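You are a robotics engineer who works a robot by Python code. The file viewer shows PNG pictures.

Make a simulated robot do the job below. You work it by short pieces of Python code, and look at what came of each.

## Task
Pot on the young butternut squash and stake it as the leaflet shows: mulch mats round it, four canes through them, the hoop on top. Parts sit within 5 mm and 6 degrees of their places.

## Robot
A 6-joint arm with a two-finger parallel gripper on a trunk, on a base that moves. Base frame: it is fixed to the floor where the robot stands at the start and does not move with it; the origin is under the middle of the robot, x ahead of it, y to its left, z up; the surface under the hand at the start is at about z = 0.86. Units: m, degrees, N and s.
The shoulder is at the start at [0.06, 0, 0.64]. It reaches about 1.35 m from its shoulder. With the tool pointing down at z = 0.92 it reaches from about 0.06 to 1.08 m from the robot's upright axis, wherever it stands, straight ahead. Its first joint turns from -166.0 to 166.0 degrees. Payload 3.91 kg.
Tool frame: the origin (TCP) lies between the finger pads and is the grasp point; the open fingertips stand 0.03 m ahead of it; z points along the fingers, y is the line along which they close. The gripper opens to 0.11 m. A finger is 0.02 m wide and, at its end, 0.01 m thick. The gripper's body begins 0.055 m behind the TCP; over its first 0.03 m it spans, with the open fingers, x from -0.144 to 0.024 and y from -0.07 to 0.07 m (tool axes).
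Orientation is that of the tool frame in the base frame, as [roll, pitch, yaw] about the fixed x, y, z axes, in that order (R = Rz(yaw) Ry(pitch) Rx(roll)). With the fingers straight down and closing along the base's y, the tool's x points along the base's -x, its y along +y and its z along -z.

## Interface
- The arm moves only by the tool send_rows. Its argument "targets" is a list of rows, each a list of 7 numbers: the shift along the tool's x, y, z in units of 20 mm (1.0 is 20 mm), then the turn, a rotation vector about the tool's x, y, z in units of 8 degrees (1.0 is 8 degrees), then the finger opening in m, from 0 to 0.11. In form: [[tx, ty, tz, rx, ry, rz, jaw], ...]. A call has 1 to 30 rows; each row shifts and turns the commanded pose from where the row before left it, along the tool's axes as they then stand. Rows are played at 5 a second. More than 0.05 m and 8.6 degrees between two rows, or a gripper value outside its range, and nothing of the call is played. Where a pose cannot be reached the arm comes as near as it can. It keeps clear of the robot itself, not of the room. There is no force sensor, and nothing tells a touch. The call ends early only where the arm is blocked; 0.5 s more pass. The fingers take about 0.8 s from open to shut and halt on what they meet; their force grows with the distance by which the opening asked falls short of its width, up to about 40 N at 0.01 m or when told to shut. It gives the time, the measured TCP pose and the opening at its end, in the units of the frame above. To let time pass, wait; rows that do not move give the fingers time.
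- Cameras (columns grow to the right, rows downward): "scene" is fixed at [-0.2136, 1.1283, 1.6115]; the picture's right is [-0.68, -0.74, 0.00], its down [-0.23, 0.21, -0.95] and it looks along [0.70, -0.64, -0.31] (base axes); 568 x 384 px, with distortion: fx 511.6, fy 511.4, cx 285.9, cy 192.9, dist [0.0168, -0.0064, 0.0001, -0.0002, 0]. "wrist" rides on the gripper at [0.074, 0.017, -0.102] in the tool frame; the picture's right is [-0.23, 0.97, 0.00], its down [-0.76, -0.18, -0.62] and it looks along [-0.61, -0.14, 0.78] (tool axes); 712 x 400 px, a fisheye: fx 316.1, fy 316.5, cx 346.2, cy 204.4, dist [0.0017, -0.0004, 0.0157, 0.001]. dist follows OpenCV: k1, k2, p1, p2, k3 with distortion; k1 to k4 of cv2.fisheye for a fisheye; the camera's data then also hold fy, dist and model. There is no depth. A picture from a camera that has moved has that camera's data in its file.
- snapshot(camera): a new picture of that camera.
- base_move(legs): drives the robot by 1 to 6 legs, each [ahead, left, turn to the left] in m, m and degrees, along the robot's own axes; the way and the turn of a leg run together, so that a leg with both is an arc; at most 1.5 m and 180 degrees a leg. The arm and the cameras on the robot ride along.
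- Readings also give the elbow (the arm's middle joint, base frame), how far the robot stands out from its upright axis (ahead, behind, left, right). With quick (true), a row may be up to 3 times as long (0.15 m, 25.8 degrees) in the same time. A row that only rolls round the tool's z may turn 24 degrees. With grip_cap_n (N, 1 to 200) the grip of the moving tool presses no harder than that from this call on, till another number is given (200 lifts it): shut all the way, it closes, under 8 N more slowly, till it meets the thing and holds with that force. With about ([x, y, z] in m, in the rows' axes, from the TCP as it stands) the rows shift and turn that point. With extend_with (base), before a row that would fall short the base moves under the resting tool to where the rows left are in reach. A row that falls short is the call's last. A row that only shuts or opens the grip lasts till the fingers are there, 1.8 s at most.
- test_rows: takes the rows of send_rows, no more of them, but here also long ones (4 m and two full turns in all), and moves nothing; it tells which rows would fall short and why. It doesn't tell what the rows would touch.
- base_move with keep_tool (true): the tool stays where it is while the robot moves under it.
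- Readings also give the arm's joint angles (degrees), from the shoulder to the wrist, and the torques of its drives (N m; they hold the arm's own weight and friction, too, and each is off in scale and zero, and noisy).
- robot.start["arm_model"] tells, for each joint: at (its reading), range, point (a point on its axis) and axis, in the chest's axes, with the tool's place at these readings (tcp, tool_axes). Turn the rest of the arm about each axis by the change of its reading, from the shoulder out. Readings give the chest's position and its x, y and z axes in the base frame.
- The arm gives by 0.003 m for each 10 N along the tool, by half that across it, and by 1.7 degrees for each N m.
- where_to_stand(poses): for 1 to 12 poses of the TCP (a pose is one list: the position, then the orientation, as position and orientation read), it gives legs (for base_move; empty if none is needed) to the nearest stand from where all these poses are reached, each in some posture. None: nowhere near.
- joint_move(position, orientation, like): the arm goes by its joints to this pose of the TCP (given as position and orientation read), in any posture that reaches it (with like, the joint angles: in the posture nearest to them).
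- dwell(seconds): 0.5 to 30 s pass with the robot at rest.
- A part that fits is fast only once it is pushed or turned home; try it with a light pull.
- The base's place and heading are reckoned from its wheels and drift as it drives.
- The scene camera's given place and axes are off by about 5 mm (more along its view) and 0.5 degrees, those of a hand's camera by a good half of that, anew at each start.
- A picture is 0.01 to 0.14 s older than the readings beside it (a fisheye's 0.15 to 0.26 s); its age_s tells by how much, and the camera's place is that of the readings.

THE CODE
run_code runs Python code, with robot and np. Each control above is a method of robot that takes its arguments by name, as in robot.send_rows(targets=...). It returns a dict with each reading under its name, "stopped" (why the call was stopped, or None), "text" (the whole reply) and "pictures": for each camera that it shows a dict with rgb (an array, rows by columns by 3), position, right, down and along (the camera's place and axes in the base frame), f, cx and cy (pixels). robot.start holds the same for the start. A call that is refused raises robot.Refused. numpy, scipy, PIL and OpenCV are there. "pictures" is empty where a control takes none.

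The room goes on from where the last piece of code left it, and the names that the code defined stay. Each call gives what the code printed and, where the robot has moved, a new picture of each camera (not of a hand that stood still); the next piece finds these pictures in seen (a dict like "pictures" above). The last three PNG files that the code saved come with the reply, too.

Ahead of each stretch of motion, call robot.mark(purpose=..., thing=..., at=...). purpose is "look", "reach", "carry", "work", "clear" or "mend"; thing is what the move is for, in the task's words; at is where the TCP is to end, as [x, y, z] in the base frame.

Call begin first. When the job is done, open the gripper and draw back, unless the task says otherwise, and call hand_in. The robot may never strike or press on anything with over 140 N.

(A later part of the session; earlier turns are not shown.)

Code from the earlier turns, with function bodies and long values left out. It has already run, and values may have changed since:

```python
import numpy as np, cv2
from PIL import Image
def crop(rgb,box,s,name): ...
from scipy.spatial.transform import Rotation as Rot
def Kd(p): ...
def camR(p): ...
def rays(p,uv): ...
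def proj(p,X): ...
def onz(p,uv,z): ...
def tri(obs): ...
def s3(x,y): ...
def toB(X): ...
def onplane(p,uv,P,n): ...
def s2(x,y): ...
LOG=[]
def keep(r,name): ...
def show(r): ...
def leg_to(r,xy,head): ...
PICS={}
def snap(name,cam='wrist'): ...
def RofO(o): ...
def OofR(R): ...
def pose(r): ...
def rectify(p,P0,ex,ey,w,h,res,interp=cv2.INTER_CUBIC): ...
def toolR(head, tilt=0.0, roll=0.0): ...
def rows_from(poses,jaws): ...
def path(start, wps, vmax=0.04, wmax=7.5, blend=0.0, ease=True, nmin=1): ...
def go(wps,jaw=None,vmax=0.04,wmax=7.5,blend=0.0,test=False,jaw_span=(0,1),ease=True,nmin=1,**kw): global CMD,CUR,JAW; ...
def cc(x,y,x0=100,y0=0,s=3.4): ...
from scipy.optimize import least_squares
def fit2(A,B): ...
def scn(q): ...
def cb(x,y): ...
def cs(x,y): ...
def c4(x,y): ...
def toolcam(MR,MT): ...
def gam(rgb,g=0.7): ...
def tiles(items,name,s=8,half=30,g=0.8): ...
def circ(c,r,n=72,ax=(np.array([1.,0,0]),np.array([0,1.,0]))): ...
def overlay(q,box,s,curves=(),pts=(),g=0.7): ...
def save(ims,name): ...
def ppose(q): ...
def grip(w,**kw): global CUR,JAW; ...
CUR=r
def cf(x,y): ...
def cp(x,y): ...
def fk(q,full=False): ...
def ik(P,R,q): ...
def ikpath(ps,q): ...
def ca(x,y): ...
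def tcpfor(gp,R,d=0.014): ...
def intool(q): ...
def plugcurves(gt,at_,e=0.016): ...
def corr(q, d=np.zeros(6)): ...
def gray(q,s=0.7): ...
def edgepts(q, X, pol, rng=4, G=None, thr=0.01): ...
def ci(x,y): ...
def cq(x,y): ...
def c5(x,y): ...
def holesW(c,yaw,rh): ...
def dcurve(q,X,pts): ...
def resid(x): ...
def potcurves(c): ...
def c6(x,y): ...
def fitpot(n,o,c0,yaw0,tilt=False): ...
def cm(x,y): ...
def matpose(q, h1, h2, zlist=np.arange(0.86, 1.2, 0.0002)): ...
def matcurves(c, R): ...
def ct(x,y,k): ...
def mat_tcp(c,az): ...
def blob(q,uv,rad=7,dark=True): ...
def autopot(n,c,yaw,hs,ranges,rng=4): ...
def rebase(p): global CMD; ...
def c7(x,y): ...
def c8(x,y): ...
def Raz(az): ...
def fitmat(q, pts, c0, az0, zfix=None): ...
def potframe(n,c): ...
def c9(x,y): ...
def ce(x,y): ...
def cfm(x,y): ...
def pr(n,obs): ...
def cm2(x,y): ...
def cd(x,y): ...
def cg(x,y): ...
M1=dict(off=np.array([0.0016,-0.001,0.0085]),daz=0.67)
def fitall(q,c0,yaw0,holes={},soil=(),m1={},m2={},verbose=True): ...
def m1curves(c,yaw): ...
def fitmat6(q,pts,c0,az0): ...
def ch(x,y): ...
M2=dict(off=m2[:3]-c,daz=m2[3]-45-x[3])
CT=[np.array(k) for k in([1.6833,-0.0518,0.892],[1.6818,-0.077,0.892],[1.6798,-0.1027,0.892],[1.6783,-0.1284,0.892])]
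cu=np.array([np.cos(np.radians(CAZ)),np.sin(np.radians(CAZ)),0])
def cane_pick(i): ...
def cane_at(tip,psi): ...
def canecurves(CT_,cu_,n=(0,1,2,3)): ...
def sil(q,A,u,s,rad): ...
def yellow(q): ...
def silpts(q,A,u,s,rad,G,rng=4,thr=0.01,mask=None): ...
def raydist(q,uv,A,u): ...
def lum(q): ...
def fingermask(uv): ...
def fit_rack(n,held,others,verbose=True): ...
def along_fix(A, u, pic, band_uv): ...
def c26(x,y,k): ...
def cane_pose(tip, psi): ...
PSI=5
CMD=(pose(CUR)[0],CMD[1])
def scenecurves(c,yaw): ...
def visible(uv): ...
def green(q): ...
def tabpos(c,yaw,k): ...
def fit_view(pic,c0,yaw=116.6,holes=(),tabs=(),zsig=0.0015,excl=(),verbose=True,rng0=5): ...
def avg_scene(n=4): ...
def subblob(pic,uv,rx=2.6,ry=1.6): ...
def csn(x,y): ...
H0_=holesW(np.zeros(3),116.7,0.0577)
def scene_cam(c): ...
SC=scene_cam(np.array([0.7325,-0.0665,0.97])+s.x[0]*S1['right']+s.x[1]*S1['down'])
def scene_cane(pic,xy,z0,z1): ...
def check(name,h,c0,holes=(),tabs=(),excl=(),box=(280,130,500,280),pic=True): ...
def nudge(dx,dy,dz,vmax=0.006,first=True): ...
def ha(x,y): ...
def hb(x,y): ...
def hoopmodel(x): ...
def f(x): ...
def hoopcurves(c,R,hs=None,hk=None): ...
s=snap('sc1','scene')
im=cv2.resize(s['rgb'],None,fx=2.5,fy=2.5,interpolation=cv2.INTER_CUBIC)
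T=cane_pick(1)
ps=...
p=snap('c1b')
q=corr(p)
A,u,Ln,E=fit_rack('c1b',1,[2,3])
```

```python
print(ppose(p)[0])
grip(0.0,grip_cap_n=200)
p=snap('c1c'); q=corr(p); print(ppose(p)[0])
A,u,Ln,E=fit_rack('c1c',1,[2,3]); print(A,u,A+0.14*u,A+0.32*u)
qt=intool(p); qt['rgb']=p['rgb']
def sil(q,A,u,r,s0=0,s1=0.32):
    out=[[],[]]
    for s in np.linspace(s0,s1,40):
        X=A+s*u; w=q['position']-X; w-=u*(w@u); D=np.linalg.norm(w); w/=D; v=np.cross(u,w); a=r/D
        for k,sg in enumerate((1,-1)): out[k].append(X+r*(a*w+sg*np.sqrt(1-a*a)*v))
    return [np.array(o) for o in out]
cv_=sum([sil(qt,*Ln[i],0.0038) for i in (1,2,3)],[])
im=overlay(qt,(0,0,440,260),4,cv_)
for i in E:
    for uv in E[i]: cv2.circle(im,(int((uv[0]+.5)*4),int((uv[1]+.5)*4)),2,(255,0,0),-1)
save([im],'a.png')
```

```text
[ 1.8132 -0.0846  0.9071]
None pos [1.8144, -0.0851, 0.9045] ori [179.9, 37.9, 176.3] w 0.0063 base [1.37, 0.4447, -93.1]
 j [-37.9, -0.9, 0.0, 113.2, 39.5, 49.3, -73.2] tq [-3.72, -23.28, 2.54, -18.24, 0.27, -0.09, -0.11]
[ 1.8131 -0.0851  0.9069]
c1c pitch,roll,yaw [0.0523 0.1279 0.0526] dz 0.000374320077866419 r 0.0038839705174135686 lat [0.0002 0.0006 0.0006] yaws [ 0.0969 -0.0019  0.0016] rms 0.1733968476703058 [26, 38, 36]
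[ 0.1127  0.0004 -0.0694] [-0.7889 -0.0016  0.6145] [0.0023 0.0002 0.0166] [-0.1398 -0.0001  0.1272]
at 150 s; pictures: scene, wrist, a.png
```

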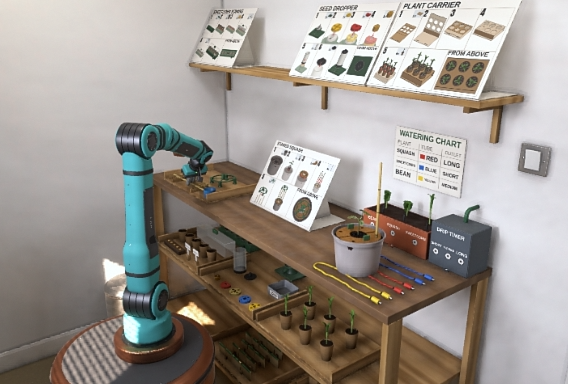

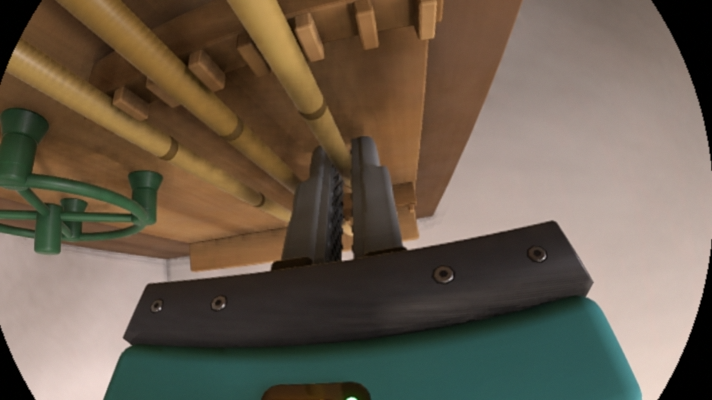

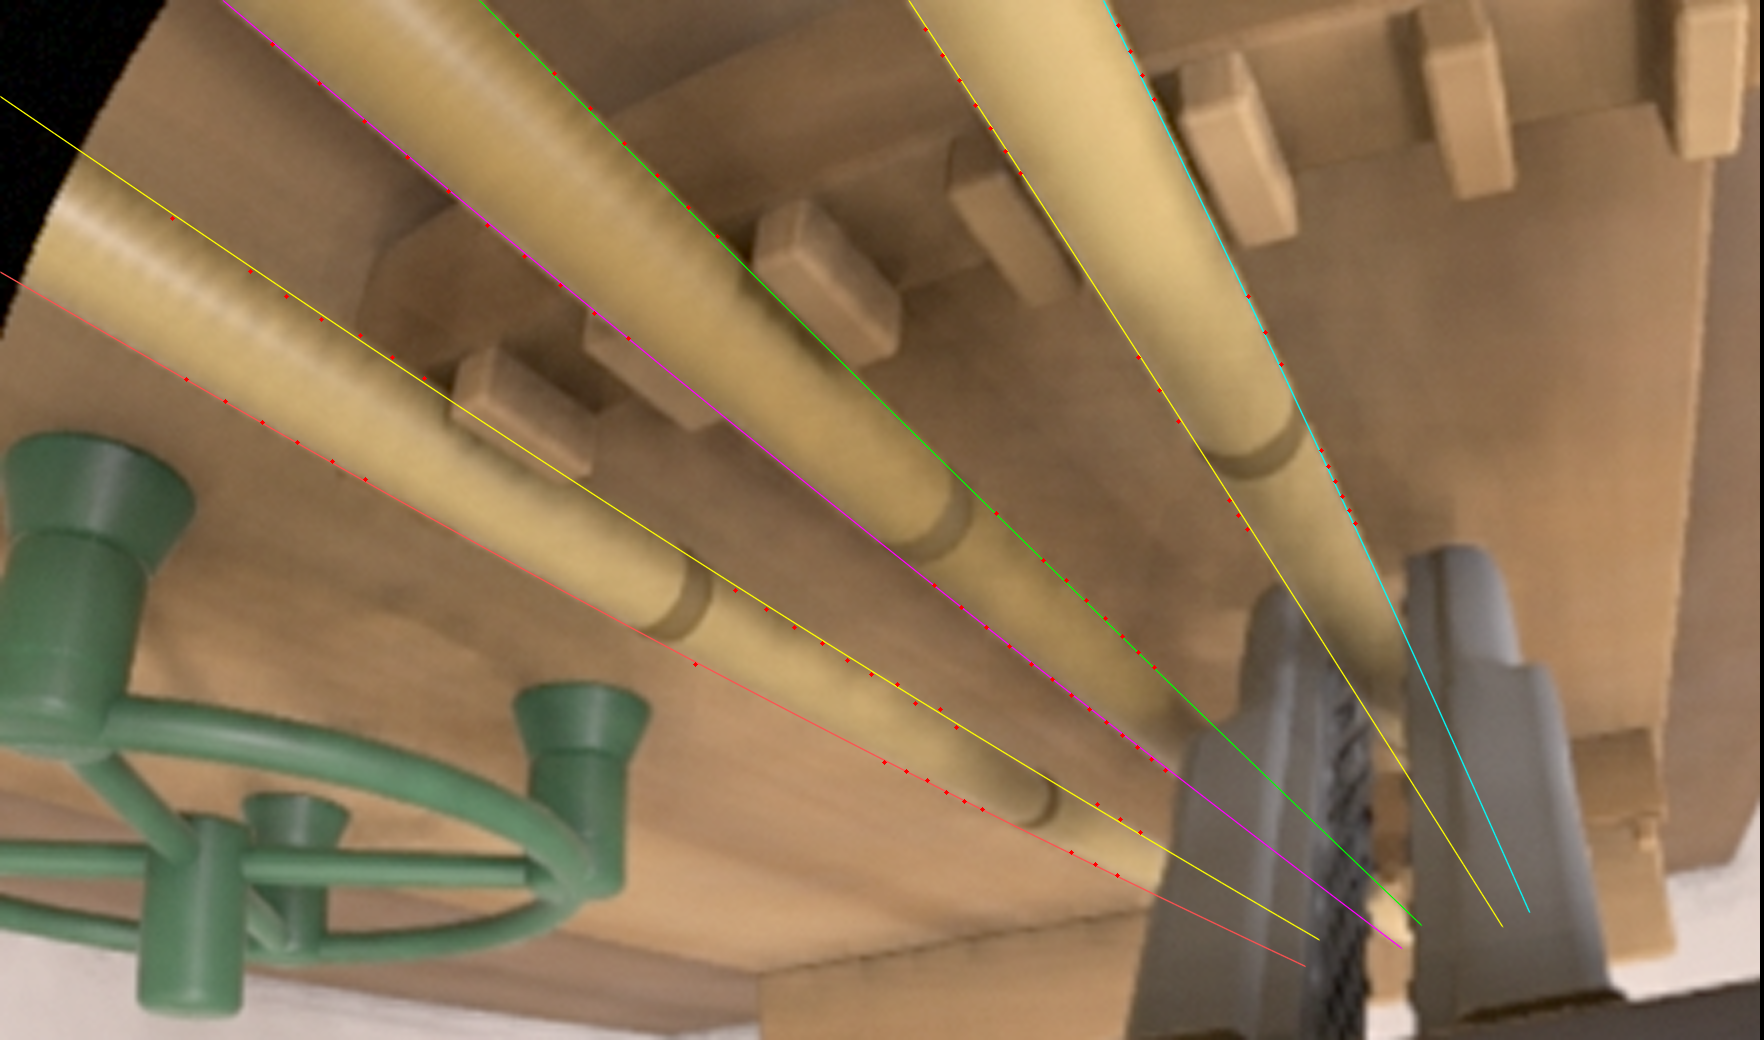

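```python
A=along_fix(A,u,p,(315.75,114.5)); CU_T=u; TIP_T=A+0.32*u; print(TIP_T)
C0=np.array([0.730,-0.066,0.970]); h=0; Hh=holesW(C0,116.7,0.0577)[h]
CMD=(pose(CUR)[0],CMD[1]); P0,R0=CMD
wps=[(P0+[0,0,0.06],R0),(np.array([1.55,-0.045,1.125]),toolR(-2,0)),cane_pose([0.98,-0.035,1.085],PSI),cane_pose(Hh+[0.012,0.002,0.065],PSI),cane_pose(Hh+[0,0,0.025],PSI)]
ps=path(CMD,wps,0.049,7.5,1.2); print(len(ps))
print(np.round(np.array([np.r_[P+R@TIP_T,P+R@(TIP_T-0.32*CU_T)] for P,R in ps]),3))
print(np.round(ikpath(ps,CUR['joint angles'])[::4],1))
```

```text
[-0.139  -0.0001  0.1267]
29
[[ 2.002 -0.098  0.89   1.682 -0.076  0.89 ]
 [ 2.002 -0.098  0.912  1.682 -0.076  0.911]
 [ 1.988 -0.095  0.936  1.669 -0.074  0.946]
 [ 1.959 -0.09   0.955  1.641 -0.07   0.987]
 [ 1.915 -0.083  0.962  1.602 -0.065  1.025]
 [ 1.869 -0.076  0.968  1.564 -0.06   1.063]
 [ 1.821 -0.069  0.975  1.526 -0.054  1.1  ]
 [ 1.771 -0.062  0.983  1.491 -0.049  1.137]
 [ 1.719 -0.055  0.992  1.455 -0.044  1.172]
 [ 1.665 -0.05   0.998  1.419 -0.041  1.201]
 [ 1.61  -0.047  1.002  1.38  -0.041  1.224]
 [ 1.553 -0.045  1.005  1.34  -0.04   1.244]
 [ 1.496 -0.044  1.009  1.301 -0.04   1.263]
 [ 1.438 -0.042  1.014  1.263 -0.04   1.282]
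 [ 1.379 -0.041  1.02   1.225 -0.04   1.3  ]
 [ 1.32  -0.04   1.027  1.187 -0.039  1.318]
 [ 1.261 -0.038  1.034  1.15  -0.039  1.335]
 [ 1.201 -0.037  1.043  1.114 -0.038  1.351]
 [ 1.141 -0.037  1.053  1.077 -0.037  1.367]
 [ 1.081 -0.036  1.064  1.041 -0.037  1.381]
 [ 1.022 -0.035  1.075  1.004 -0.035  1.394]
 [ 0.968 -0.033  1.078  0.964 -0.033  1.398]
 [ 0.919 -0.03   1.073  0.919 -0.03   1.393]
 [ 0.873 -0.026  1.065  0.873 -0.026  1.385]
 [ 0.826 -0.022  1.056  0.826 -0.022  1.376]
 [ 0.78  -0.018  1.047  0.78  -0.018  1.367]
 [ 0.739 -0.015  1.032  0.739 -0.015  1.352]
 [ 0.71  -0.013  1.015  0.71  -0.013  1.335]
 [ 0.704 -0.014  0.995  0.704 -0.014  1.315]]
[[ -37.9   -0.6    0.   113.1   39.6   49.   -73.2    0. ]
 [ -34.5   -6.2    0.   104.9   23.4   67.2  -61.9    0. ]
 [ -27.1  -11.     0.    97.1    3.1   92.3  -63.7    0. ]
 [ -13.5  -14.     0.    94.2  -14.9  101.6  -82.2    0. ]
 [   3.6  -14.5    0.    91.9  -31.5   95.4 -103.9    0. ]
 [  21.6  -11.7    0.    88.6  -42.2   77.8 -119.5    0. ]
 [  39.8   -4.1    0.    84.6  -37.    61.5 -131.3    0. ]
 [  48.6    3.1    0.    83.4  -33.6   51.7 -135.7    0. ]]
at 150 s; pictures: none, as the robot has not moved
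```

```python
robot.mark(purpose='carry',thing='second cane',at=list(map(float,wps[-1][0])))
go(wps,vmax=0.049,blend=1.2)
robot.dwell(seconds=0.5) if False else None
c,d=check('c1d',0,C0,box=(260,100,520,280))
```

```text
None pos [0.7162, -0.016, 1.1841] ori [179.8, -52.2, -174.7] w 0.0063 base [1.37, 0.4447, -93.1]
 j [48.5, 3.1, 0.0, 83.1, -33.5, 51.6, -135.9] tq [-3.57, -27.42, 2.1, -18.88, -0.74, -0.6, -0.44]
 n 28 err mm [-2.3339 -2.5811  1.5858] deg [0.0214 0.1164 0.1422]
pot [ 0.732  -0.0681  0.97  ] n [5, 3] rms 0.1 last [0.]
wrist: tip-hole mm [-3.6 -1.8 26.8] along scene right 3.7 lean deg [0.24 0.04]
scene: offset at 2 cm 5.74 mm, lean -0.09 deg, n 21, rms 0.34
at 157 s; pictures: scene, wrist, a.png
```

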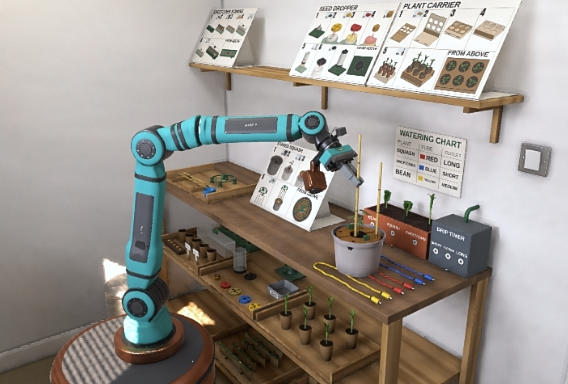

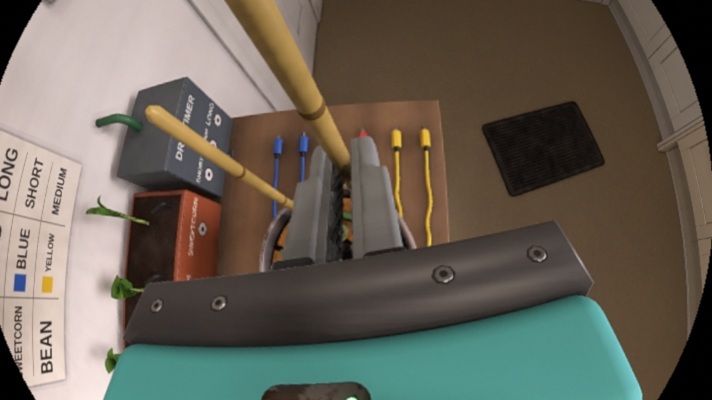

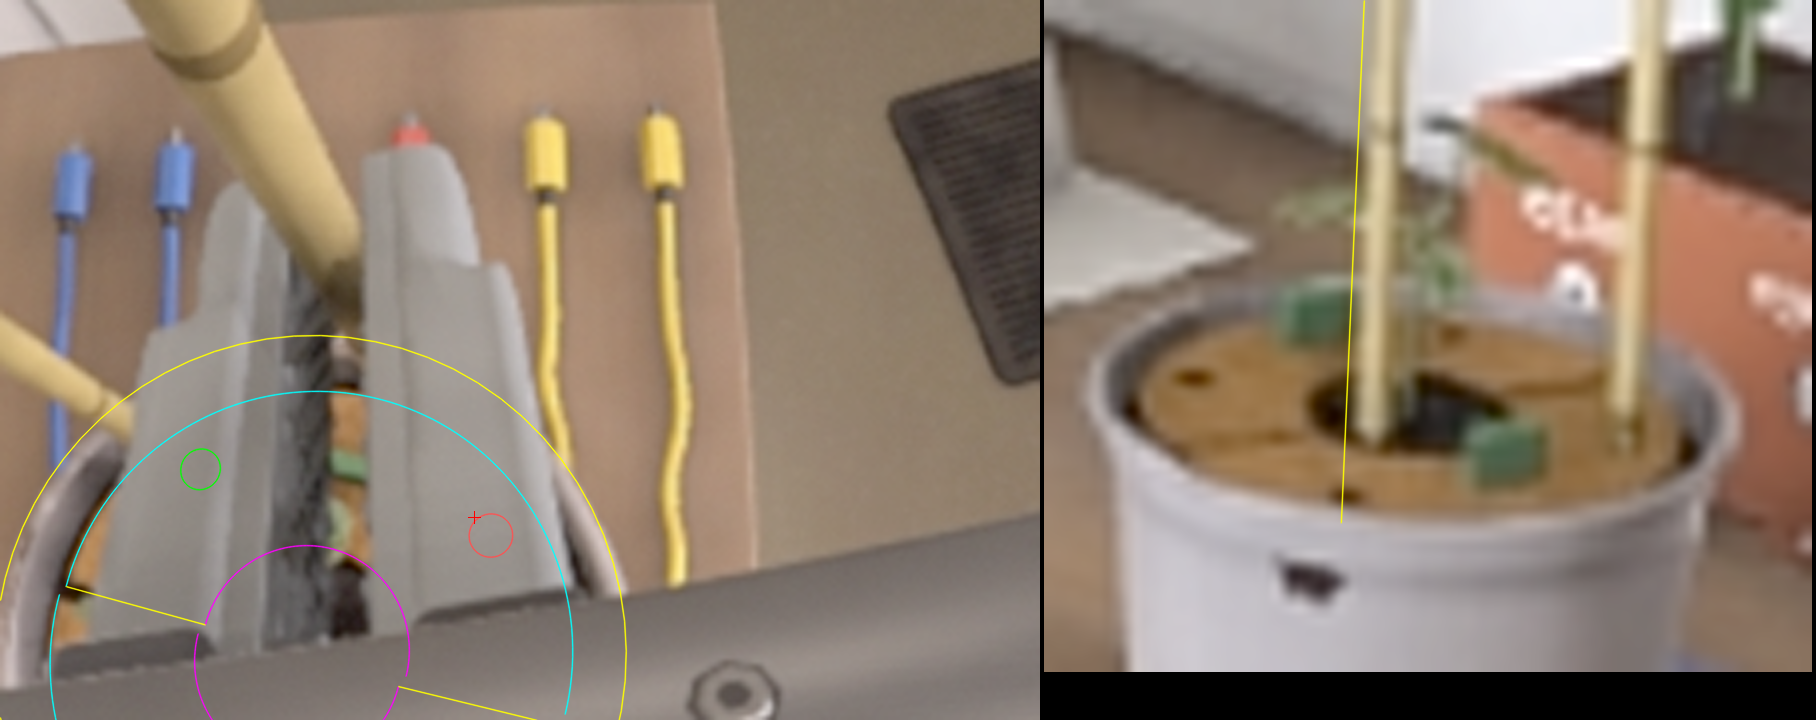

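```python
for n in ['c0e','c0f','c0g','c0h','c0i','c0j','c0k','c0l','c0m','c0n','c0o','pot4','c1d']:
    print(n,np.round(ppose(PICS[n])[0],4))
ims=[cv2.resize(gam(PICS[n]['rgb'],0.7)[0:300,100:500],None,fx=1.5,fy=1.5,interpolation=cv2.INTER_CUBIC) for n in ['c0f','c0h','c0m']]
ims2=[cv2.resize(gam(PICS[n]['rgb'],0.7)[0:300,100:500],None,fx=1.5,fy=1.5,interpolation=cv2.INTER_CUBIC) for n in ['c0o','pot4','c1d']]
Image.fromarray(np.vstack([np.hstack(ims),np.hstack(ims2)])).save('a.png')
```

```text
c0e [ 0.6909 -0.0963  1.2771]
c0f [ 0.694  -0.0891  1.1765]
c0g [ 0.6886 -0.0911  1.1677]
c0h [ 0.6903 -0.0903  1.1506]
c0i [ 0.6897 -0.0908  1.1113]
c0j [ 0.6904 -0.0922  1.0924]
c0k [ 0.6928 -0.0914  1.0915]
c0l [ 0.6902 -0.0918  1.0945]
c0m [ 0.6948 -0.0919  1.0912]
c0n [ 0.6909 -0.0925  1.0921]
c0o [ 0.6915 -0.0909  1.0948]
pot4 [ 0.9034 -0.0601  1.1701]
c1d [ 0.7177 -0.0172  1.1843]
at 157 s; pictures: a.png
```

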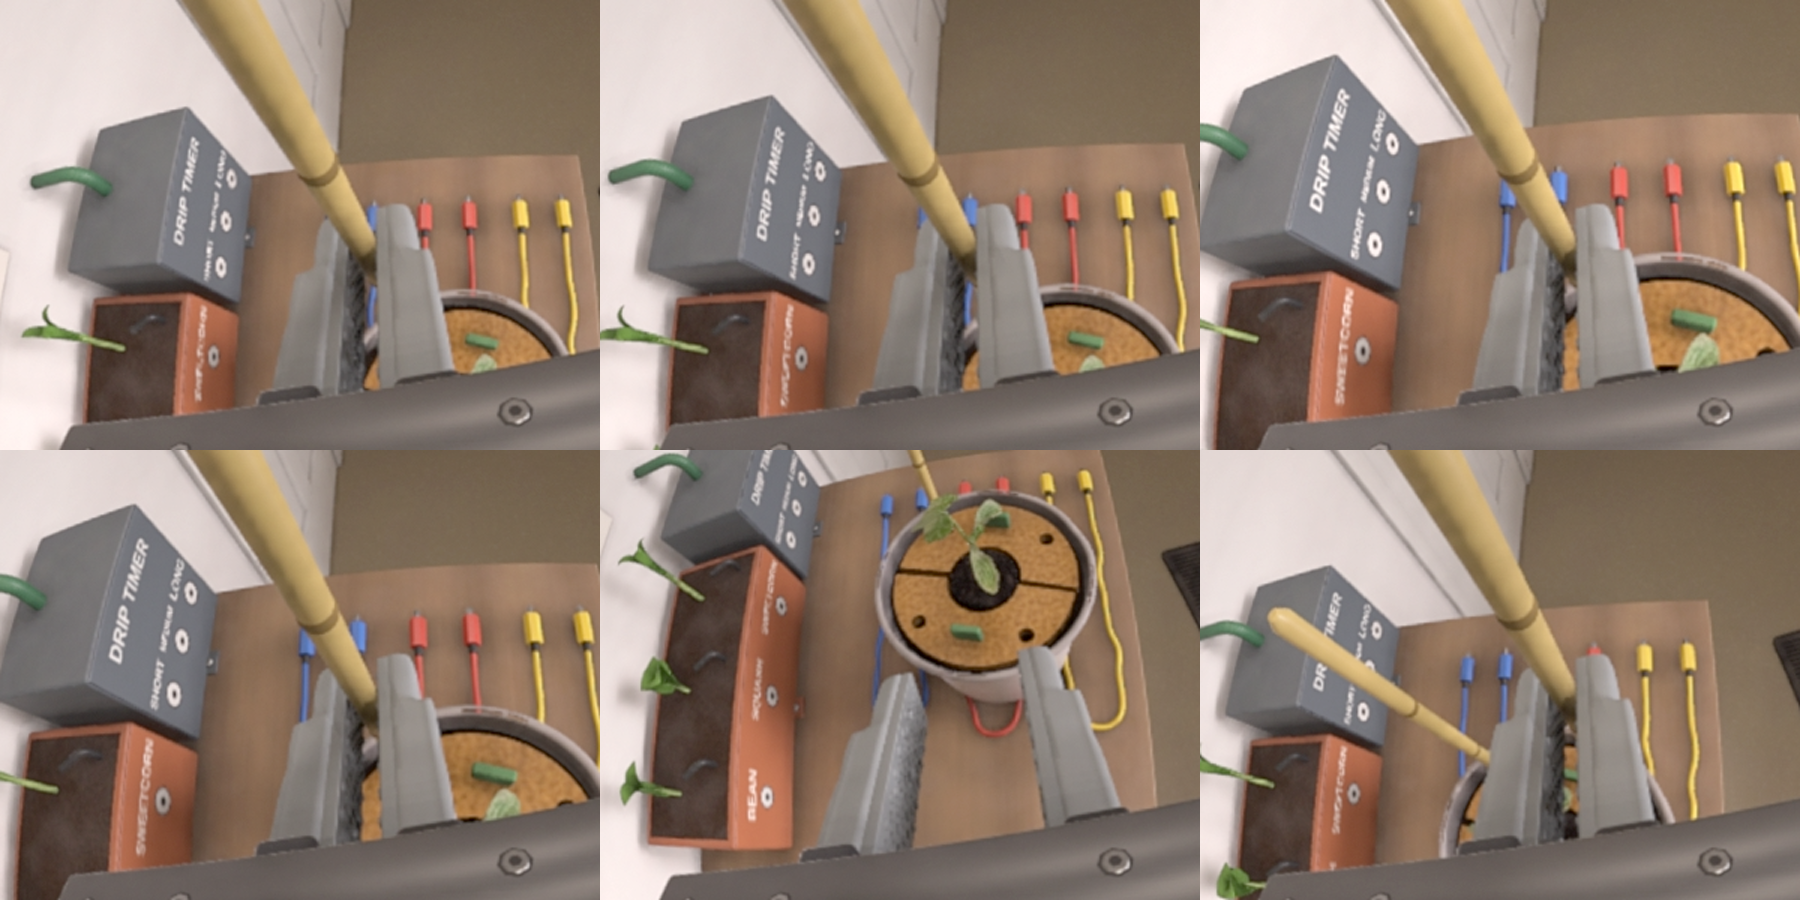

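```python
from scipy.ndimage import label as cclabel, binary_dilation, binary_fill_holes
def px(x,y,k): return np.array([(x-600*(k%3))/1.5+100,(y-450*(k//3))/1.5])
init={'b1':[('c0o',px(306,643,3)),('pot4',px(886,506,4)),('c1d',px(1467,668,5))],
'b2':[('c0o',px(359,634,3)),('pot4',px(921,499,4)),('c1d',px(1505,664,5))],
'r1':[('c0o',px(419,631,3)),('c0f',px(425,215,0)),('c0m',px(1619,181,2))],
'r2':[('c0o',px(472,628,3)),('c0f',px(470,213,0)),('c0m',px(1672,178,2))],
'y1':[('c0o',px(533,628,3)),('pot4',px(1047,484,4)),('c1d',px(1645,659,5))],
'y2':[('c0o',px(583,627,3)),('pot4',px(1085,481,4)),('c1d',px(1688,657,5))],
'g1':[('c0o',px(190,593,3)),('pot4',px(802,480,4)),('c1d',px(1376,630,5))],
'g2':[('c0o',px(182,641,3)),('pot4',px(797,508,4)),('c0f',px(226,221,0))],
'g3':[('c0o',px(174,694,3)),('pot4',px(790,539,4)),('c1d',px(1363,711,5))],
't1':[('c0o',px(163,802,3)),('pot4',px(781,606,4)),('c1d',px(1353,793,5))]}
def tri_(obs):
    M=np.zeros((3,3));b=np.zeros(3)
    for n,uv in obs:
        q=corr(PICS[n]); d=rays(q,[uv]); d=np.array(d).reshape(-1,3)[-1]; d/=np.linalg.norm(d); Pm=np.eye(3)-np.outer(d,d); M+=Pm; b+=Pm@q['position']
    return np.linalg.solve(M,b)
LM={k:tri_(v) for k,v in init.items()}
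for k in LM: print(k,LM[k])
```

```text
b1 [ 0.5308 -0.1805  0.8606]
b2 [ 0.5317 -0.1354  0.8606]
r1 [ 0.5366 -0.0818  0.8647]
r2 [ 0.5391 -0.0377  0.8643]
y1 [0.5468 0.0122 0.865 ]
y2 [0.5491 0.0561 0.8651]
g1 [ 0.4821 -0.2788  0.9019]
g2 [ 0.5285 -0.2806  0.8998]
g3 [ 0.5812 -0.2828  0.9059]
t1 [ 0.6692 -0.2891  0.9051]
at 157 s; pictures: none, as the robot has not moved
```

```python
def lmscore(pic,k):
    a=pic['rgb'].astype(float); r_,g_,b_=a[...,0],a[...,1],a[...,2]; s=r_+g_+b_+30
    if k[0]=='b': return (b_-r_)/s
    if k[0]=='y': return (g_-b_)/s
    if k[0]=='r': return (r_-g_)/s
    return np.minimum(np.minimum(r_,g_),b_)/255
def lmdet(pic,k,uv,D):
    F=lmscore(pic,k); 
    rad=(0.021 if k[0] in'byr' else 0.0135)*316/D+2
    for it in range(3):
        x0,y0=np.round(uv).astype(int); w=int(rad+3)
        if x0-w<0 or y0-w<0 or x0+w>=712 or y0+w>=400: return None
        yy,xx=np.mgrid[y0-w:y0+w+1,x0-w:x0+w+1]; f=F[yy,xx]; dd=np.hypot(xx-uv[0],yy-uv[1]); ins=dd<rad
        bg=np.median(f[(dd>rad*0.8)]); top=np.percentile(f[dd<rad*0.7],92)
        if top-bg<(0.08 if k[0] in'byr' else 0.15): return None
        m=(f>(bg+top)/2)&ins
        if k[0] in 'byr':
            m=cv2.morphologyEx(m.astype(np.uint8),cv2.MORPH_OPEN,np.ones((3,max(4,int(0.010*316/D))),np.uint8))>0
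        else: m=binary_fill_holes(m)
        lab,n=cclabel(m)
        if n==0: return None
        j=1+np.argmax([((lab==j)*np.exp(-(dd/rad*1.6)**2)).sum() for j in range(1,n+1)]); m=lab==j
        wgt=np.clip((f-bg)/(top-bg),0,1)*binary_dilation(m)
        if k[0] not in 'byr': wgt=np.maximum(wgt,m*1.0)
        uv=np.array([(wgt*xx).sum(),(wgt*yy).sum()])/wgt.sum()
    return uv,wgt.sum()*(D/316)**2*1e6
def lmall(n,sh=np.zeros(3)):
    pic=PICS[n]; q=corr(pic); out={}
    for k,X in LM.items():
        uv=proj(q,[X+sh])[0]; D=np.linalg.norm(X-q['position']); r=lmdet(pic,k,uv,D)
        if r is not None and np.linalg.norm(r[0]-uv)<6: out[k]=r
    return out
names=['c0e','c0f','c0g','c0h','c0i','c0j','c0k','c0l','c0m','c0n','c0o','pot4','c1d']
OBS={n:lmall(n) for n in names}
for n in names:
    q=corr(PICS[n]); print(n,' '.join('%s(%.1f,%.1f|%d)'%(k,*(v[0]-proj(q,[LM[k]])[0]),v[1]) for k,v in OBS[n].items()))
ims=[]
for n in ['c0h','c0o','pot4','c1d']:
    im=cv2.resize(gam(PICS[n]['rgb'],0.7)[0:260,140:510],None,fx=2.4,fy=2.4,interpolation=cv2.INTER_CUBIC)
    for k,v in OBS[n].items(): cv2.drawMarker(im,(int((v[0][0]-140+.5)*2.4),int((v[0][1]+.5)*2.4)),(0,255,0),cv2.MARKER_CROSS,10,1)
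    ims.append(im)
Image.fromarray(np.vstack([np.hstack(ims[:2]),np.hstack(ims[2:])])).save('a.png')
```

```text
c0e r1(-0.6,0.3|334) r2(-1.1,1.4|399) y1(-0.6,-0.6|426) y2(-0.8,-0.5|415) g1(0.6,-0.5|150) g2(-0.5,0.4|149) g3(0.5,-0.7|160) t1(-0.2,-1.5|132)
c0f b2(1.2,-2.8|216) r1(0.5,0.7|351) r2(0.5,1.4|358) y1(0.9,-0.7|399) y2(0.6,-0.1|363) g1(2.8,-2.0|173) g2(1.1,-1.0|180) g3(2.3,-2.3|173) t1(1.4,-3.4|162)
c0g b2(0.2,-3.4|220) r1(-0.8,0.1|357) r2(-0.9,-0.2|361) y1(-0.3,-2.5|383) y2(-0.6,-2.1|379) g1(1.2,-1.8|158) g2(-0.4,-0.9|171) g3(0.9,-2.2|171) t1(0.8,-3.1|161)
c0h b2(1.3,-0.8|299) r1(-1.1,1.5|369) r2(-1.5,1.6|371) y1(-0.9,-0.8|393) y2(-1.0,-0.1|356) g1(1.3,-0.6|163) g2(-0.4,0.3|172) g3(1.0,-0.7|183) t1(0.9,-2.0|177)
c0i b1(0.8,3.0|214) b2(1.8,-1.9|270) r1(-0.6,0.9|362) r2(-0.8,1.0|352) y1(-0.5,-1.6|371) y2(-0.8,-1.1|366) g1(1.8,-1.2|176) g2(-0.1,-0.3|186) g3(1.7,-1.3|181) t1(1.7,-2.7|177)
c0j b1(-0.6,2.2|219) b2(0.5,-2.5|284) r1(-1.8,-0.0|356) r2(-1.8,0.4|338) y1(-1.1,-2.5|373) y2(-1.4,-2.0|347) g1(-0.0,-2.1|181) g2(-2.0,-0.9|189) g3(-0.3,-1.9|192) t1(-0.7,-3.0|191)
c0k b1(-0.2,3.2|222) b2(1.0,-1.4|282) r1(-1.3,1.5|357) r2(-1.3,1.9|361) y1(-0.7,-0.8|374) y2(-1.0,-0.3|342) g1(0.3,-1.3|183) g2(-1.8,-0.1|191) g3(0.0,-0.9|190) t1(-0.4,-1.8|187)
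c0l b1(-1.3,2.1|199) b2(0.1,-3.5|277) r1(-2.2,-0.2|347) r2(-2.1,-0.1|358) y1(-1.4,-2.8|380) y2(-1.6,-2.1|356) g1(-0.8,-2.8|183) g2(-2.9,-1.6|189) g3(-0.9,-2.4|188) t1(-1.3,-3.3|193)
c0m b1(-0.9,2.7|213) b2(0.6,-2.0|280) r1(-1.9,0.8|339) r2(-1.6,0.9|351) y1(-0.9,-1.7|373) y2(-1.1,-1.0|357) g1(-0.3,-1.6|184) g2(-2.3,-0.3|189) g3(-0.2,-0.8|192) t1(-0.4,-2.0|189)
c0n b1(-0.7,3.0|201) b2(0.7,-1.7|294) r1(-1.6,1.0|327) r2(-1.5,1.0|343) y1(-1.0,-1.3|365) y2(-1.3,-0.8|352) g1(0.1,-1.7|181) g2(-2.1,-0.7|189) g3(-0.2,-1.3|181) t1(-0.9,-2.4|187)
c0o b1(0.3,3.0|229) b2(1.7,-2.3|260) r1(-0.6,1.1|343) r2(-0.5,1.5|351) y1(0.3,-1.4|378) y2(0.0,-0.9|353) g1(0.4,-1.1|183) g2(-1.7,0.1|190) g3(0.4,-0.5|188) t1(0.2,-1.3|190)
pot4 b1(0.2,-0.5|347) b2(-0.6,0.8|316) r1(-1.0,-1.8|192) r2(-0.9,-1.1|230) y1(-0.2,0.1|403) y2(-0.3,-0.2|382) g1(0.0,-1.0|174) g2(-1.4,-0.4|192) g3(-0.2,0.1|188) t1(-0.3,-0.6|174)
c1d b1(-0.5,0.2|386) b2(-0.8,1.5|388) r2(-2.2,-4.5|115) y1(-0.6,-0.1|421) y2(-0.9,0.6|398) g1(-0.8,0.0|198) g2(-2.1,-2.1|88) g3(-0.7,0.4|205) t1(-1.0,-0.4|204)
at 157 s; pictures: a.png
```

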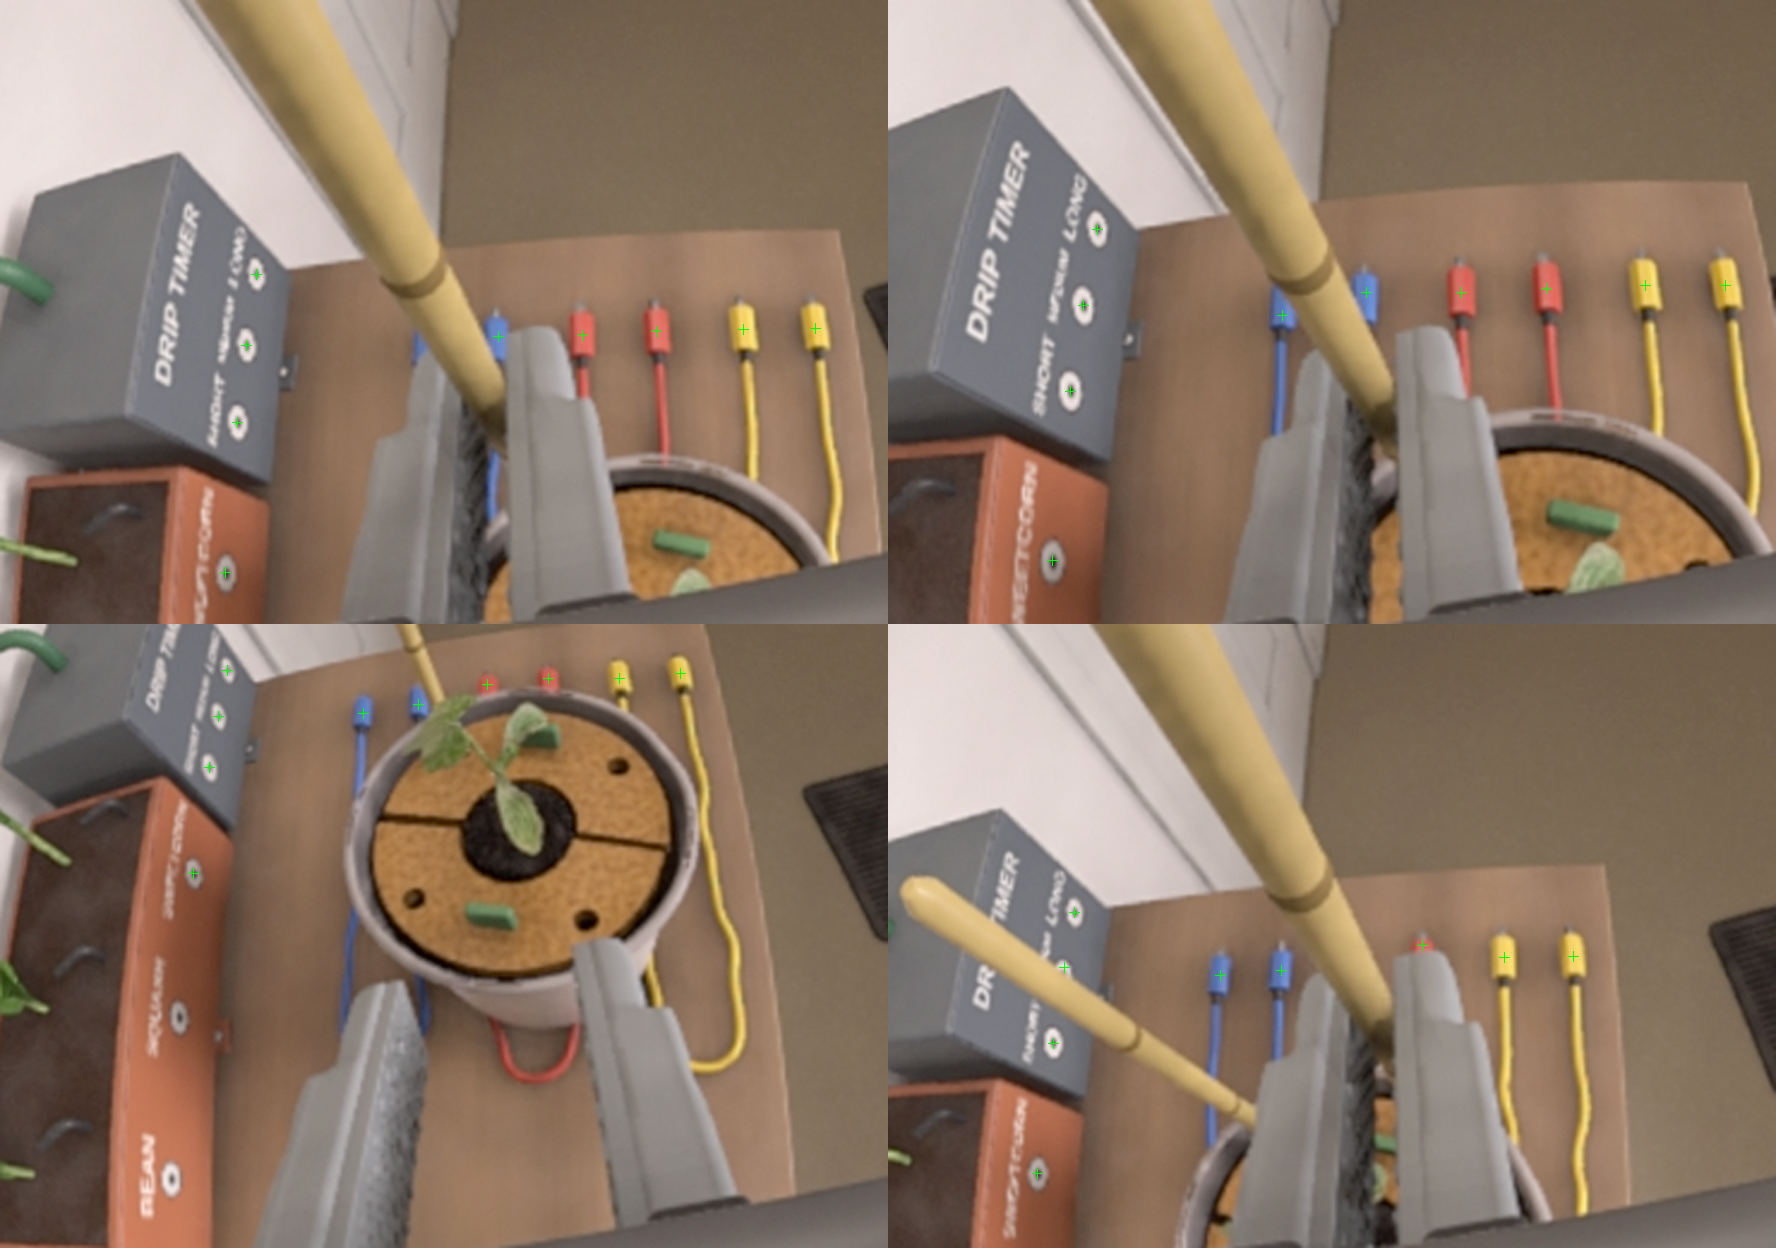

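```python
def clean(o): return {k:v[0] for k,v in o.items() if (v[1]>318 if k[0] in'byr' else v[1]>125)}
OB={n:clean(OBS[n]) for n in names}
PF={}
for n in ['c0f','c0g','c0h','c0i','c0j','c0k','c0l','c0m','c0n','c0o']:
    try: PF[n]=fit_view(PICS[n],C0,tabs=(1,) if 0 else ())
    except Exception as e: print(n,e)
print([tabpos(C0,116.7,k) for k in (0,1)] if 0 else '')
print(M1,M2)
```

```text
pot [ 0.7295 -0.066   0.97  ] n [0, 33] rms 0.05 last [0.]
pot [ 0.7279 -0.0656  0.9701] n [0, 32] rms 0.05 last [0.]
pot [ 0.7295 -0.0668  0.9701] n [0, 32] rms 0.05 last [0.]
pot [ 0.729  -0.0662  0.9701] n [0, 33] rms 0.05 last [0.]
pot [ 0.7285 -0.0672  0.9703] n [0, 35] rms 0.06 last [0.1]
pot [ 0.7305 -0.0668  0.9702] n [0, 35] rms 0.05 last [0.1]
pot [ 0.7285 -0.0674  0.9702] n [0, 35] rms 0.07 last [0.1]
pot [ 0.7305 -0.0677  0.9702] n [0, 35] rms 0.06 last [0.1]
pot [ 0.7294 -0.0672  0.9702] n [0, 35] rms 0.06 last [0.1]
pot [ 0.7301 -0.0653  0.9703] n [0, 35] rms 0.07 last [0.1]
{'off': array([ 0.0016, -0.001 ,  0.0085]), 'daz': 0.67} {'off': array([-0.0008,  0.0011,  0.0083]), 'daz': np.float64(0.9145907211895121)}
at 157 s; pictures: none, as the robot has not moved
```

```python
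PF['pot4']=fit_view(PICS['pot4'],[0.736,-0.066,0.972],holes=(0,1,2),zsig=0.005)
PPT={n:np.array([[-0.06,0.0,0.0085],[-0.03,0.055,0.0085],[-0.04,0.02,0.0085]]) for n in PF}
PPT['pot4']=np.array([[-0.06,0.0,0.0085],[0.06,0,0.0085],[0,0.06,0.0085],[0,-0.06,0.0085]])
PUV={n:proj(corr(PICS[n]),PF[n]+PPT[n]) for n in PF}
def ba(names):
    ks=list(LM); n=len(names)
    def un(x): return x[:6*n].reshape(n,6),{k:x[6*n+3*i:6*n+3*i+3] for i,k in enumerate(ks)},x[-3:]
    def f(x):
        D,L,c=un(x); res=[]
        for d,nm in zip(D,names):
            q=corr(PICS[nm],d); kk=list(OB[nm]); res+=list(((proj(q,np.array([L[k] for k in kk]))-np.array([OB[nm][k] for k in kk]))/0.25).ravel())
            if nm in PUV: res+=list(((proj(q,c+PPT[nm])-PUV[nm])/0.35).ravel())
            res+=list(d[:3]/0.0015)+list(d[3:]/np.radians(0.15))
        res+=[(L[k][2]-L['y1'][2])/0.0007 for k in ks if k[0] in 'byr']+[(L[k][2]-L['g1'][2])/0.0007 for k in('g2','g3')]+[(c[2]-0.970)/0.002]
        return np.array(res)
    x0=np.r_[np.zeros(6*n),np.ravel([LM[k] for k in ks]),C0]
    s=least_squares(f,x0,x_scale=1e-3,loss='soft_l1',f_scale=1.5); D,L,c=un(s.x); print('rms',np.sqrt(np.mean(s.fun**2)))
    return dict(zip(names,D)),L,c
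DD,LM2,CB=ba(names); print(CB)
for k in LM2: print(k,LM2[k])
def toolpose(n,d):
    P,R=ppose(PICS[n]); q0=corr(PICS[n]); Rd=Rot.from_rotvec(d[3:]).as_matrix(); cam=q0['position']
    return cam+d[:3]+Rd@(P-cam),Rd@R
TIP0=np.array([-0.1381,0.0009,0.1238])
for n in names:
    P,R=toolpose(n,DD[n]); tp=TIP_T if n=='c1d' else TIP0
    print(n,np.round(DD[n][:3]*1000,1),np.round(np.degrees(DD[n][3:]),2),'tip-hole',np.round((P+R@tp-holesW(CB,116.7,0.0577)[0 if n=='c1d' else 3])*1000,1))
```

```text
pot [ 0.738  -0.0661  0.9756] n [45, 72] rms 0.29 last [-0.9 -0.5  1.2 -0.8 -0.2  1.7  0.3]
rms 0.5404074871486417
[ 0.7299 -0.0666  0.9708]
b1 [ 0.5346 -0.1765  0.8712]
b2 [ 0.5378 -0.1331  0.8713]
r1 [ 0.541  -0.0832  0.8713]
r2 [ 0.5442 -0.0399  0.8714]
y1 [0.5478 0.0106 0.8713]
y2 [0.5508 0.0533 0.8715]
g1 [ 0.4882 -0.2712  0.9133]
g2 [ 0.5355 -0.2745  0.9133]
g3 [ 0.5829 -0.2777  0.9133]
t1 [ 0.6679 -0.284   0.9129]
c0e [-0.2  0.1 -2. ] [ 0.07 -0.02  0.06] tip-hole [  1.3  -4.  119.1]
c0f [0.6 0.  0.9] [-0.08  0.01  0.49] tip-hole [ 5.   2.3 21.6]
c0g [ 1.5 -1.  -0.1] [ 0.02 -0.08 -0.08] tip-hole [ 0.4  0.2 11.6]
c0h [ 0.6 -0.1  1.8] [ 0.03  0.03 -0.01] tip-hole [ 1.6  1.2 -3.5]
c0i [ 0.9 -0.3  2.4] [-0.07 -0.05 -0.05] tip-hole [  0.9   1.1 -42.2]
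c0j [1.2 0.8 0.1] [-0.04  0.01 -0.06] tip-hole [  1.2   0.9 -63.4]
c0k [-0.4 -0.1  0.6] [0.08 0.04 0.03] tip-hole [  1.    1.  -63.8]
c0l [ 0.7  0.5 -0.4] [ 0.09 -0.1  -0.  ] tip-hole [  1.2   1.  -61.9]
c0m [-1.6  1.5  0.6] [-0.13 -0.23  0.01] tip-hole [  0.3   0.7 -64. ]
c0n [0.8 0.4 0.1] [0.06 0.12 0.01] tip-hole [  0.2   0.5 -63.6]
c0o [-0.1 -1.3 -0.6] [ 0.01  0.1  -0.17] tip-hole [  0.5   0.9 -61.6]
pot4 [-6.5 -0.  -2.1] [-0.06 -0.01 -0.02] tip-hole [217.3  32.3  11.7]
c1d [-2.3 -0.6 -2.1] [0.03 0.05 0.  ] tip-hole [-4.  -3.7 24. ]
at 157 s; pictures: none, as the robot has not moved
```

```python
LM=LM2; HB=holesW(CB,116.7,0.0577)
def loc(n,verbose=True,drop=()):
    ob={k:v for k,v in clean(lmall(n)).items() if k not in drop}; kk=list(ob); X=np.array([LM[k] for k in kk]); U=np.array([ob[k] for k in kk])
    f=lambda d:np.r_[((proj(corr(PICS[n],d),X)-U)/0.25).ravel(),d[:3]/0.002,d[3:]/np.radians(0.12)]
    s=least_squares(f,np.zeros(6),x_scale=1e-3,loss='soft_l1',f_scale=1.5); OB[n]=ob; DD[n]=s.x
    if verbose: print(n,kk,'d',np.round(s.x[:3]*1000,1),np.round(np.degrees(s.x[3:]),2),'max res px',np.round(np.abs(s.fun[:-6]).max()*0.25,2))
    return s.x
def check2(name,h,box=(260,100,520,280)):
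    p=snap(name); d6=loc(name); P,R=toolpose(name,d6); d=P+R@TIP_T-HB[h]; q=corr(p,d6)
    print('wrist: tip-hole mm',np.round(d*1000,1),'along scene right %.1f'%(d@SC['right']*1000),'lean deg',np.round(np.degrees((R@-CU_T)[:2]),2))
    s_=avg_scene(3)
    try: scene_cane(s_,H0_[h],max(d[2],0.01)+0.012,0.125)
    except Exception as e: print('scene fit failed',e)
    scq=dict(SC); scq['rgb']=s_['rgb']; PICS[name+'_s']=scq
    save([overlay(q,box,4,scenecurves(CB,116.7),pts=[P+R@TIP_T],g=0.6),overlay(scq,(328,200,392,256),12,[np.array([H0_[h],H0_[h]+[0,0,0.3]])],g=0.7)],'a.png')
    return d
nudge(4.0,4.0,-11)
d=check2('c1e',0)
```

```text
None pos [0.7218, -0.0119, 1.1737] ori [179.8, -52.1, -174.7] w 0.0063 base [1.37, 0.4447, -93.1]
 j [48.7, 2.3, 0.0, 85.0, -33.9, 50.6, -135.3] tq [-2.87, -27.54, 2.2, -19.3, -0.65, -0.7, -0.45]
 n 4 err mm [-0.7339 -2.4811  2.1858] deg [0.0305 0.0169 0.1423]
 moved [  5.6   4.1 -10.4] dj [ 0.2 -0.8  0.   1.9 -0.4 -1.   0.6]
c1e ['b1', 'b2', 'y1', 'y2', 'g1', 'g3', 't1'] d [ 1.3 -1.5 -0.4] [-0.06 -0.01 -0.02] max res px 0.27
wrist: tip-hole mm [ 2.3  1.2 15.5] along scene right -2.4 lean deg [0.27 0.  ]
scene: offset at 2 cm -0.66 mm, lean -0.25 deg, n 23, rms 0.30
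at 158 s; pictures: scene, wrist, a.png
```

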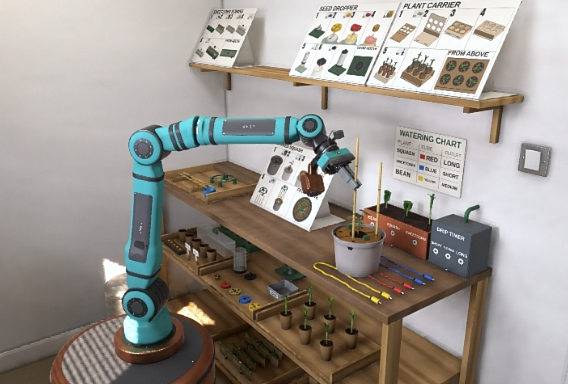

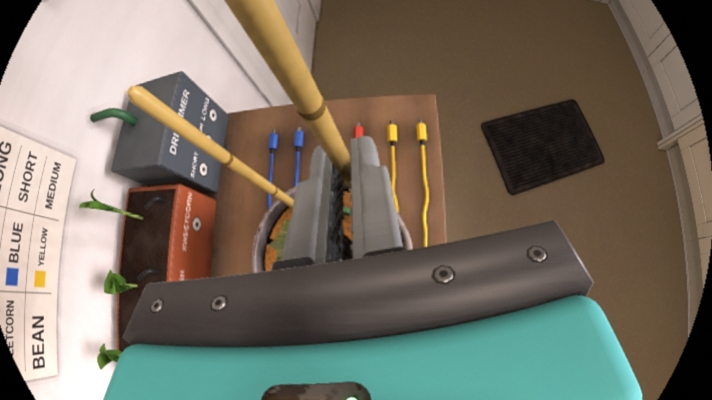

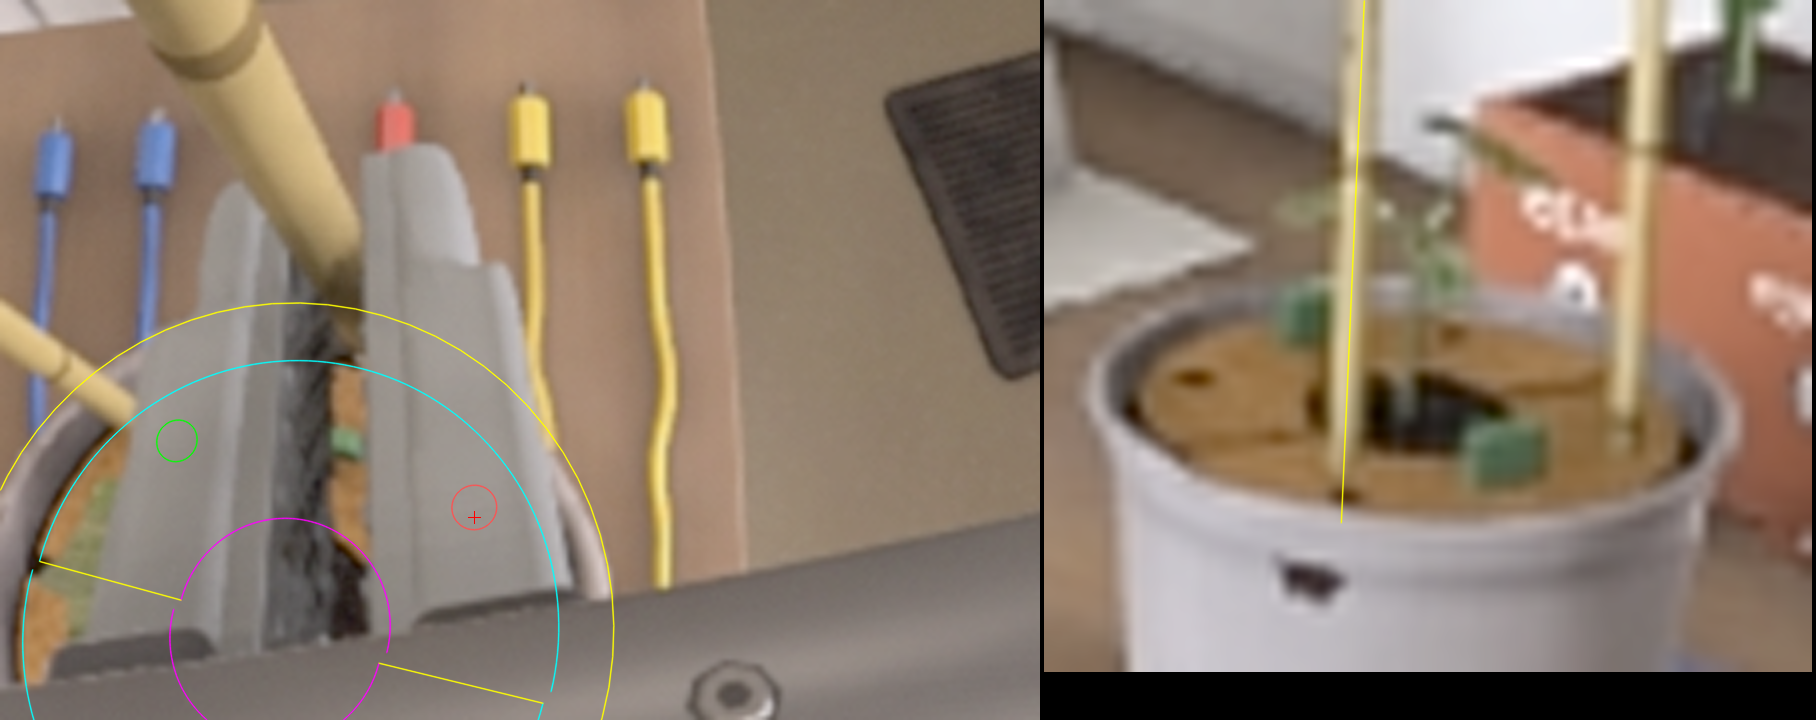

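```python
robot.mark(purpose='work',thing='second cane, through the mat into the soil',at=[0.7205,-0.012,1.094])
nudge(-1.2,-0.3,-23)
d=check2('c1f',0)
```

```text
None pos [0.7218, -0.0127, 1.1512] ori [-179.9, -52.3, -174.9] w 0.0063 base [1.37, 0.4447, -93.1]
 j [48.6, 2.1, 0.0, 87.6, -35.1, 48.5, -133.2] tq [-2.44, -26.87, 2.16, -18.43, -0.74, -0.42, -0.48]
 n 6 err mm [ 0.4661 -2.9811  2.6858] deg [-0.1705  0.1996  0.1792]
 moved [  0.   -0.8 -22.5] dj [-0.1 -0.2  0.   2.6 -1.2 -2.1  2.1]
c1f ['b1', 'b2', 'r2', 'y1', 'y2', 'g1', 'g3', 't1'] d [-0.4 -0.4  0.1] [-0.03 -0.03 -0.12] max res px 0.32
wrist: tip-hole mm [ 2.  -0.2 -6.4] along scene right -1.2 lean deg [0.22 0.28]
scene: offset at 2 cm 0.34 mm, lean -0.34 deg, n 25, rms 0.23
at 159 s; pictures: scene, wrist, a.png
```

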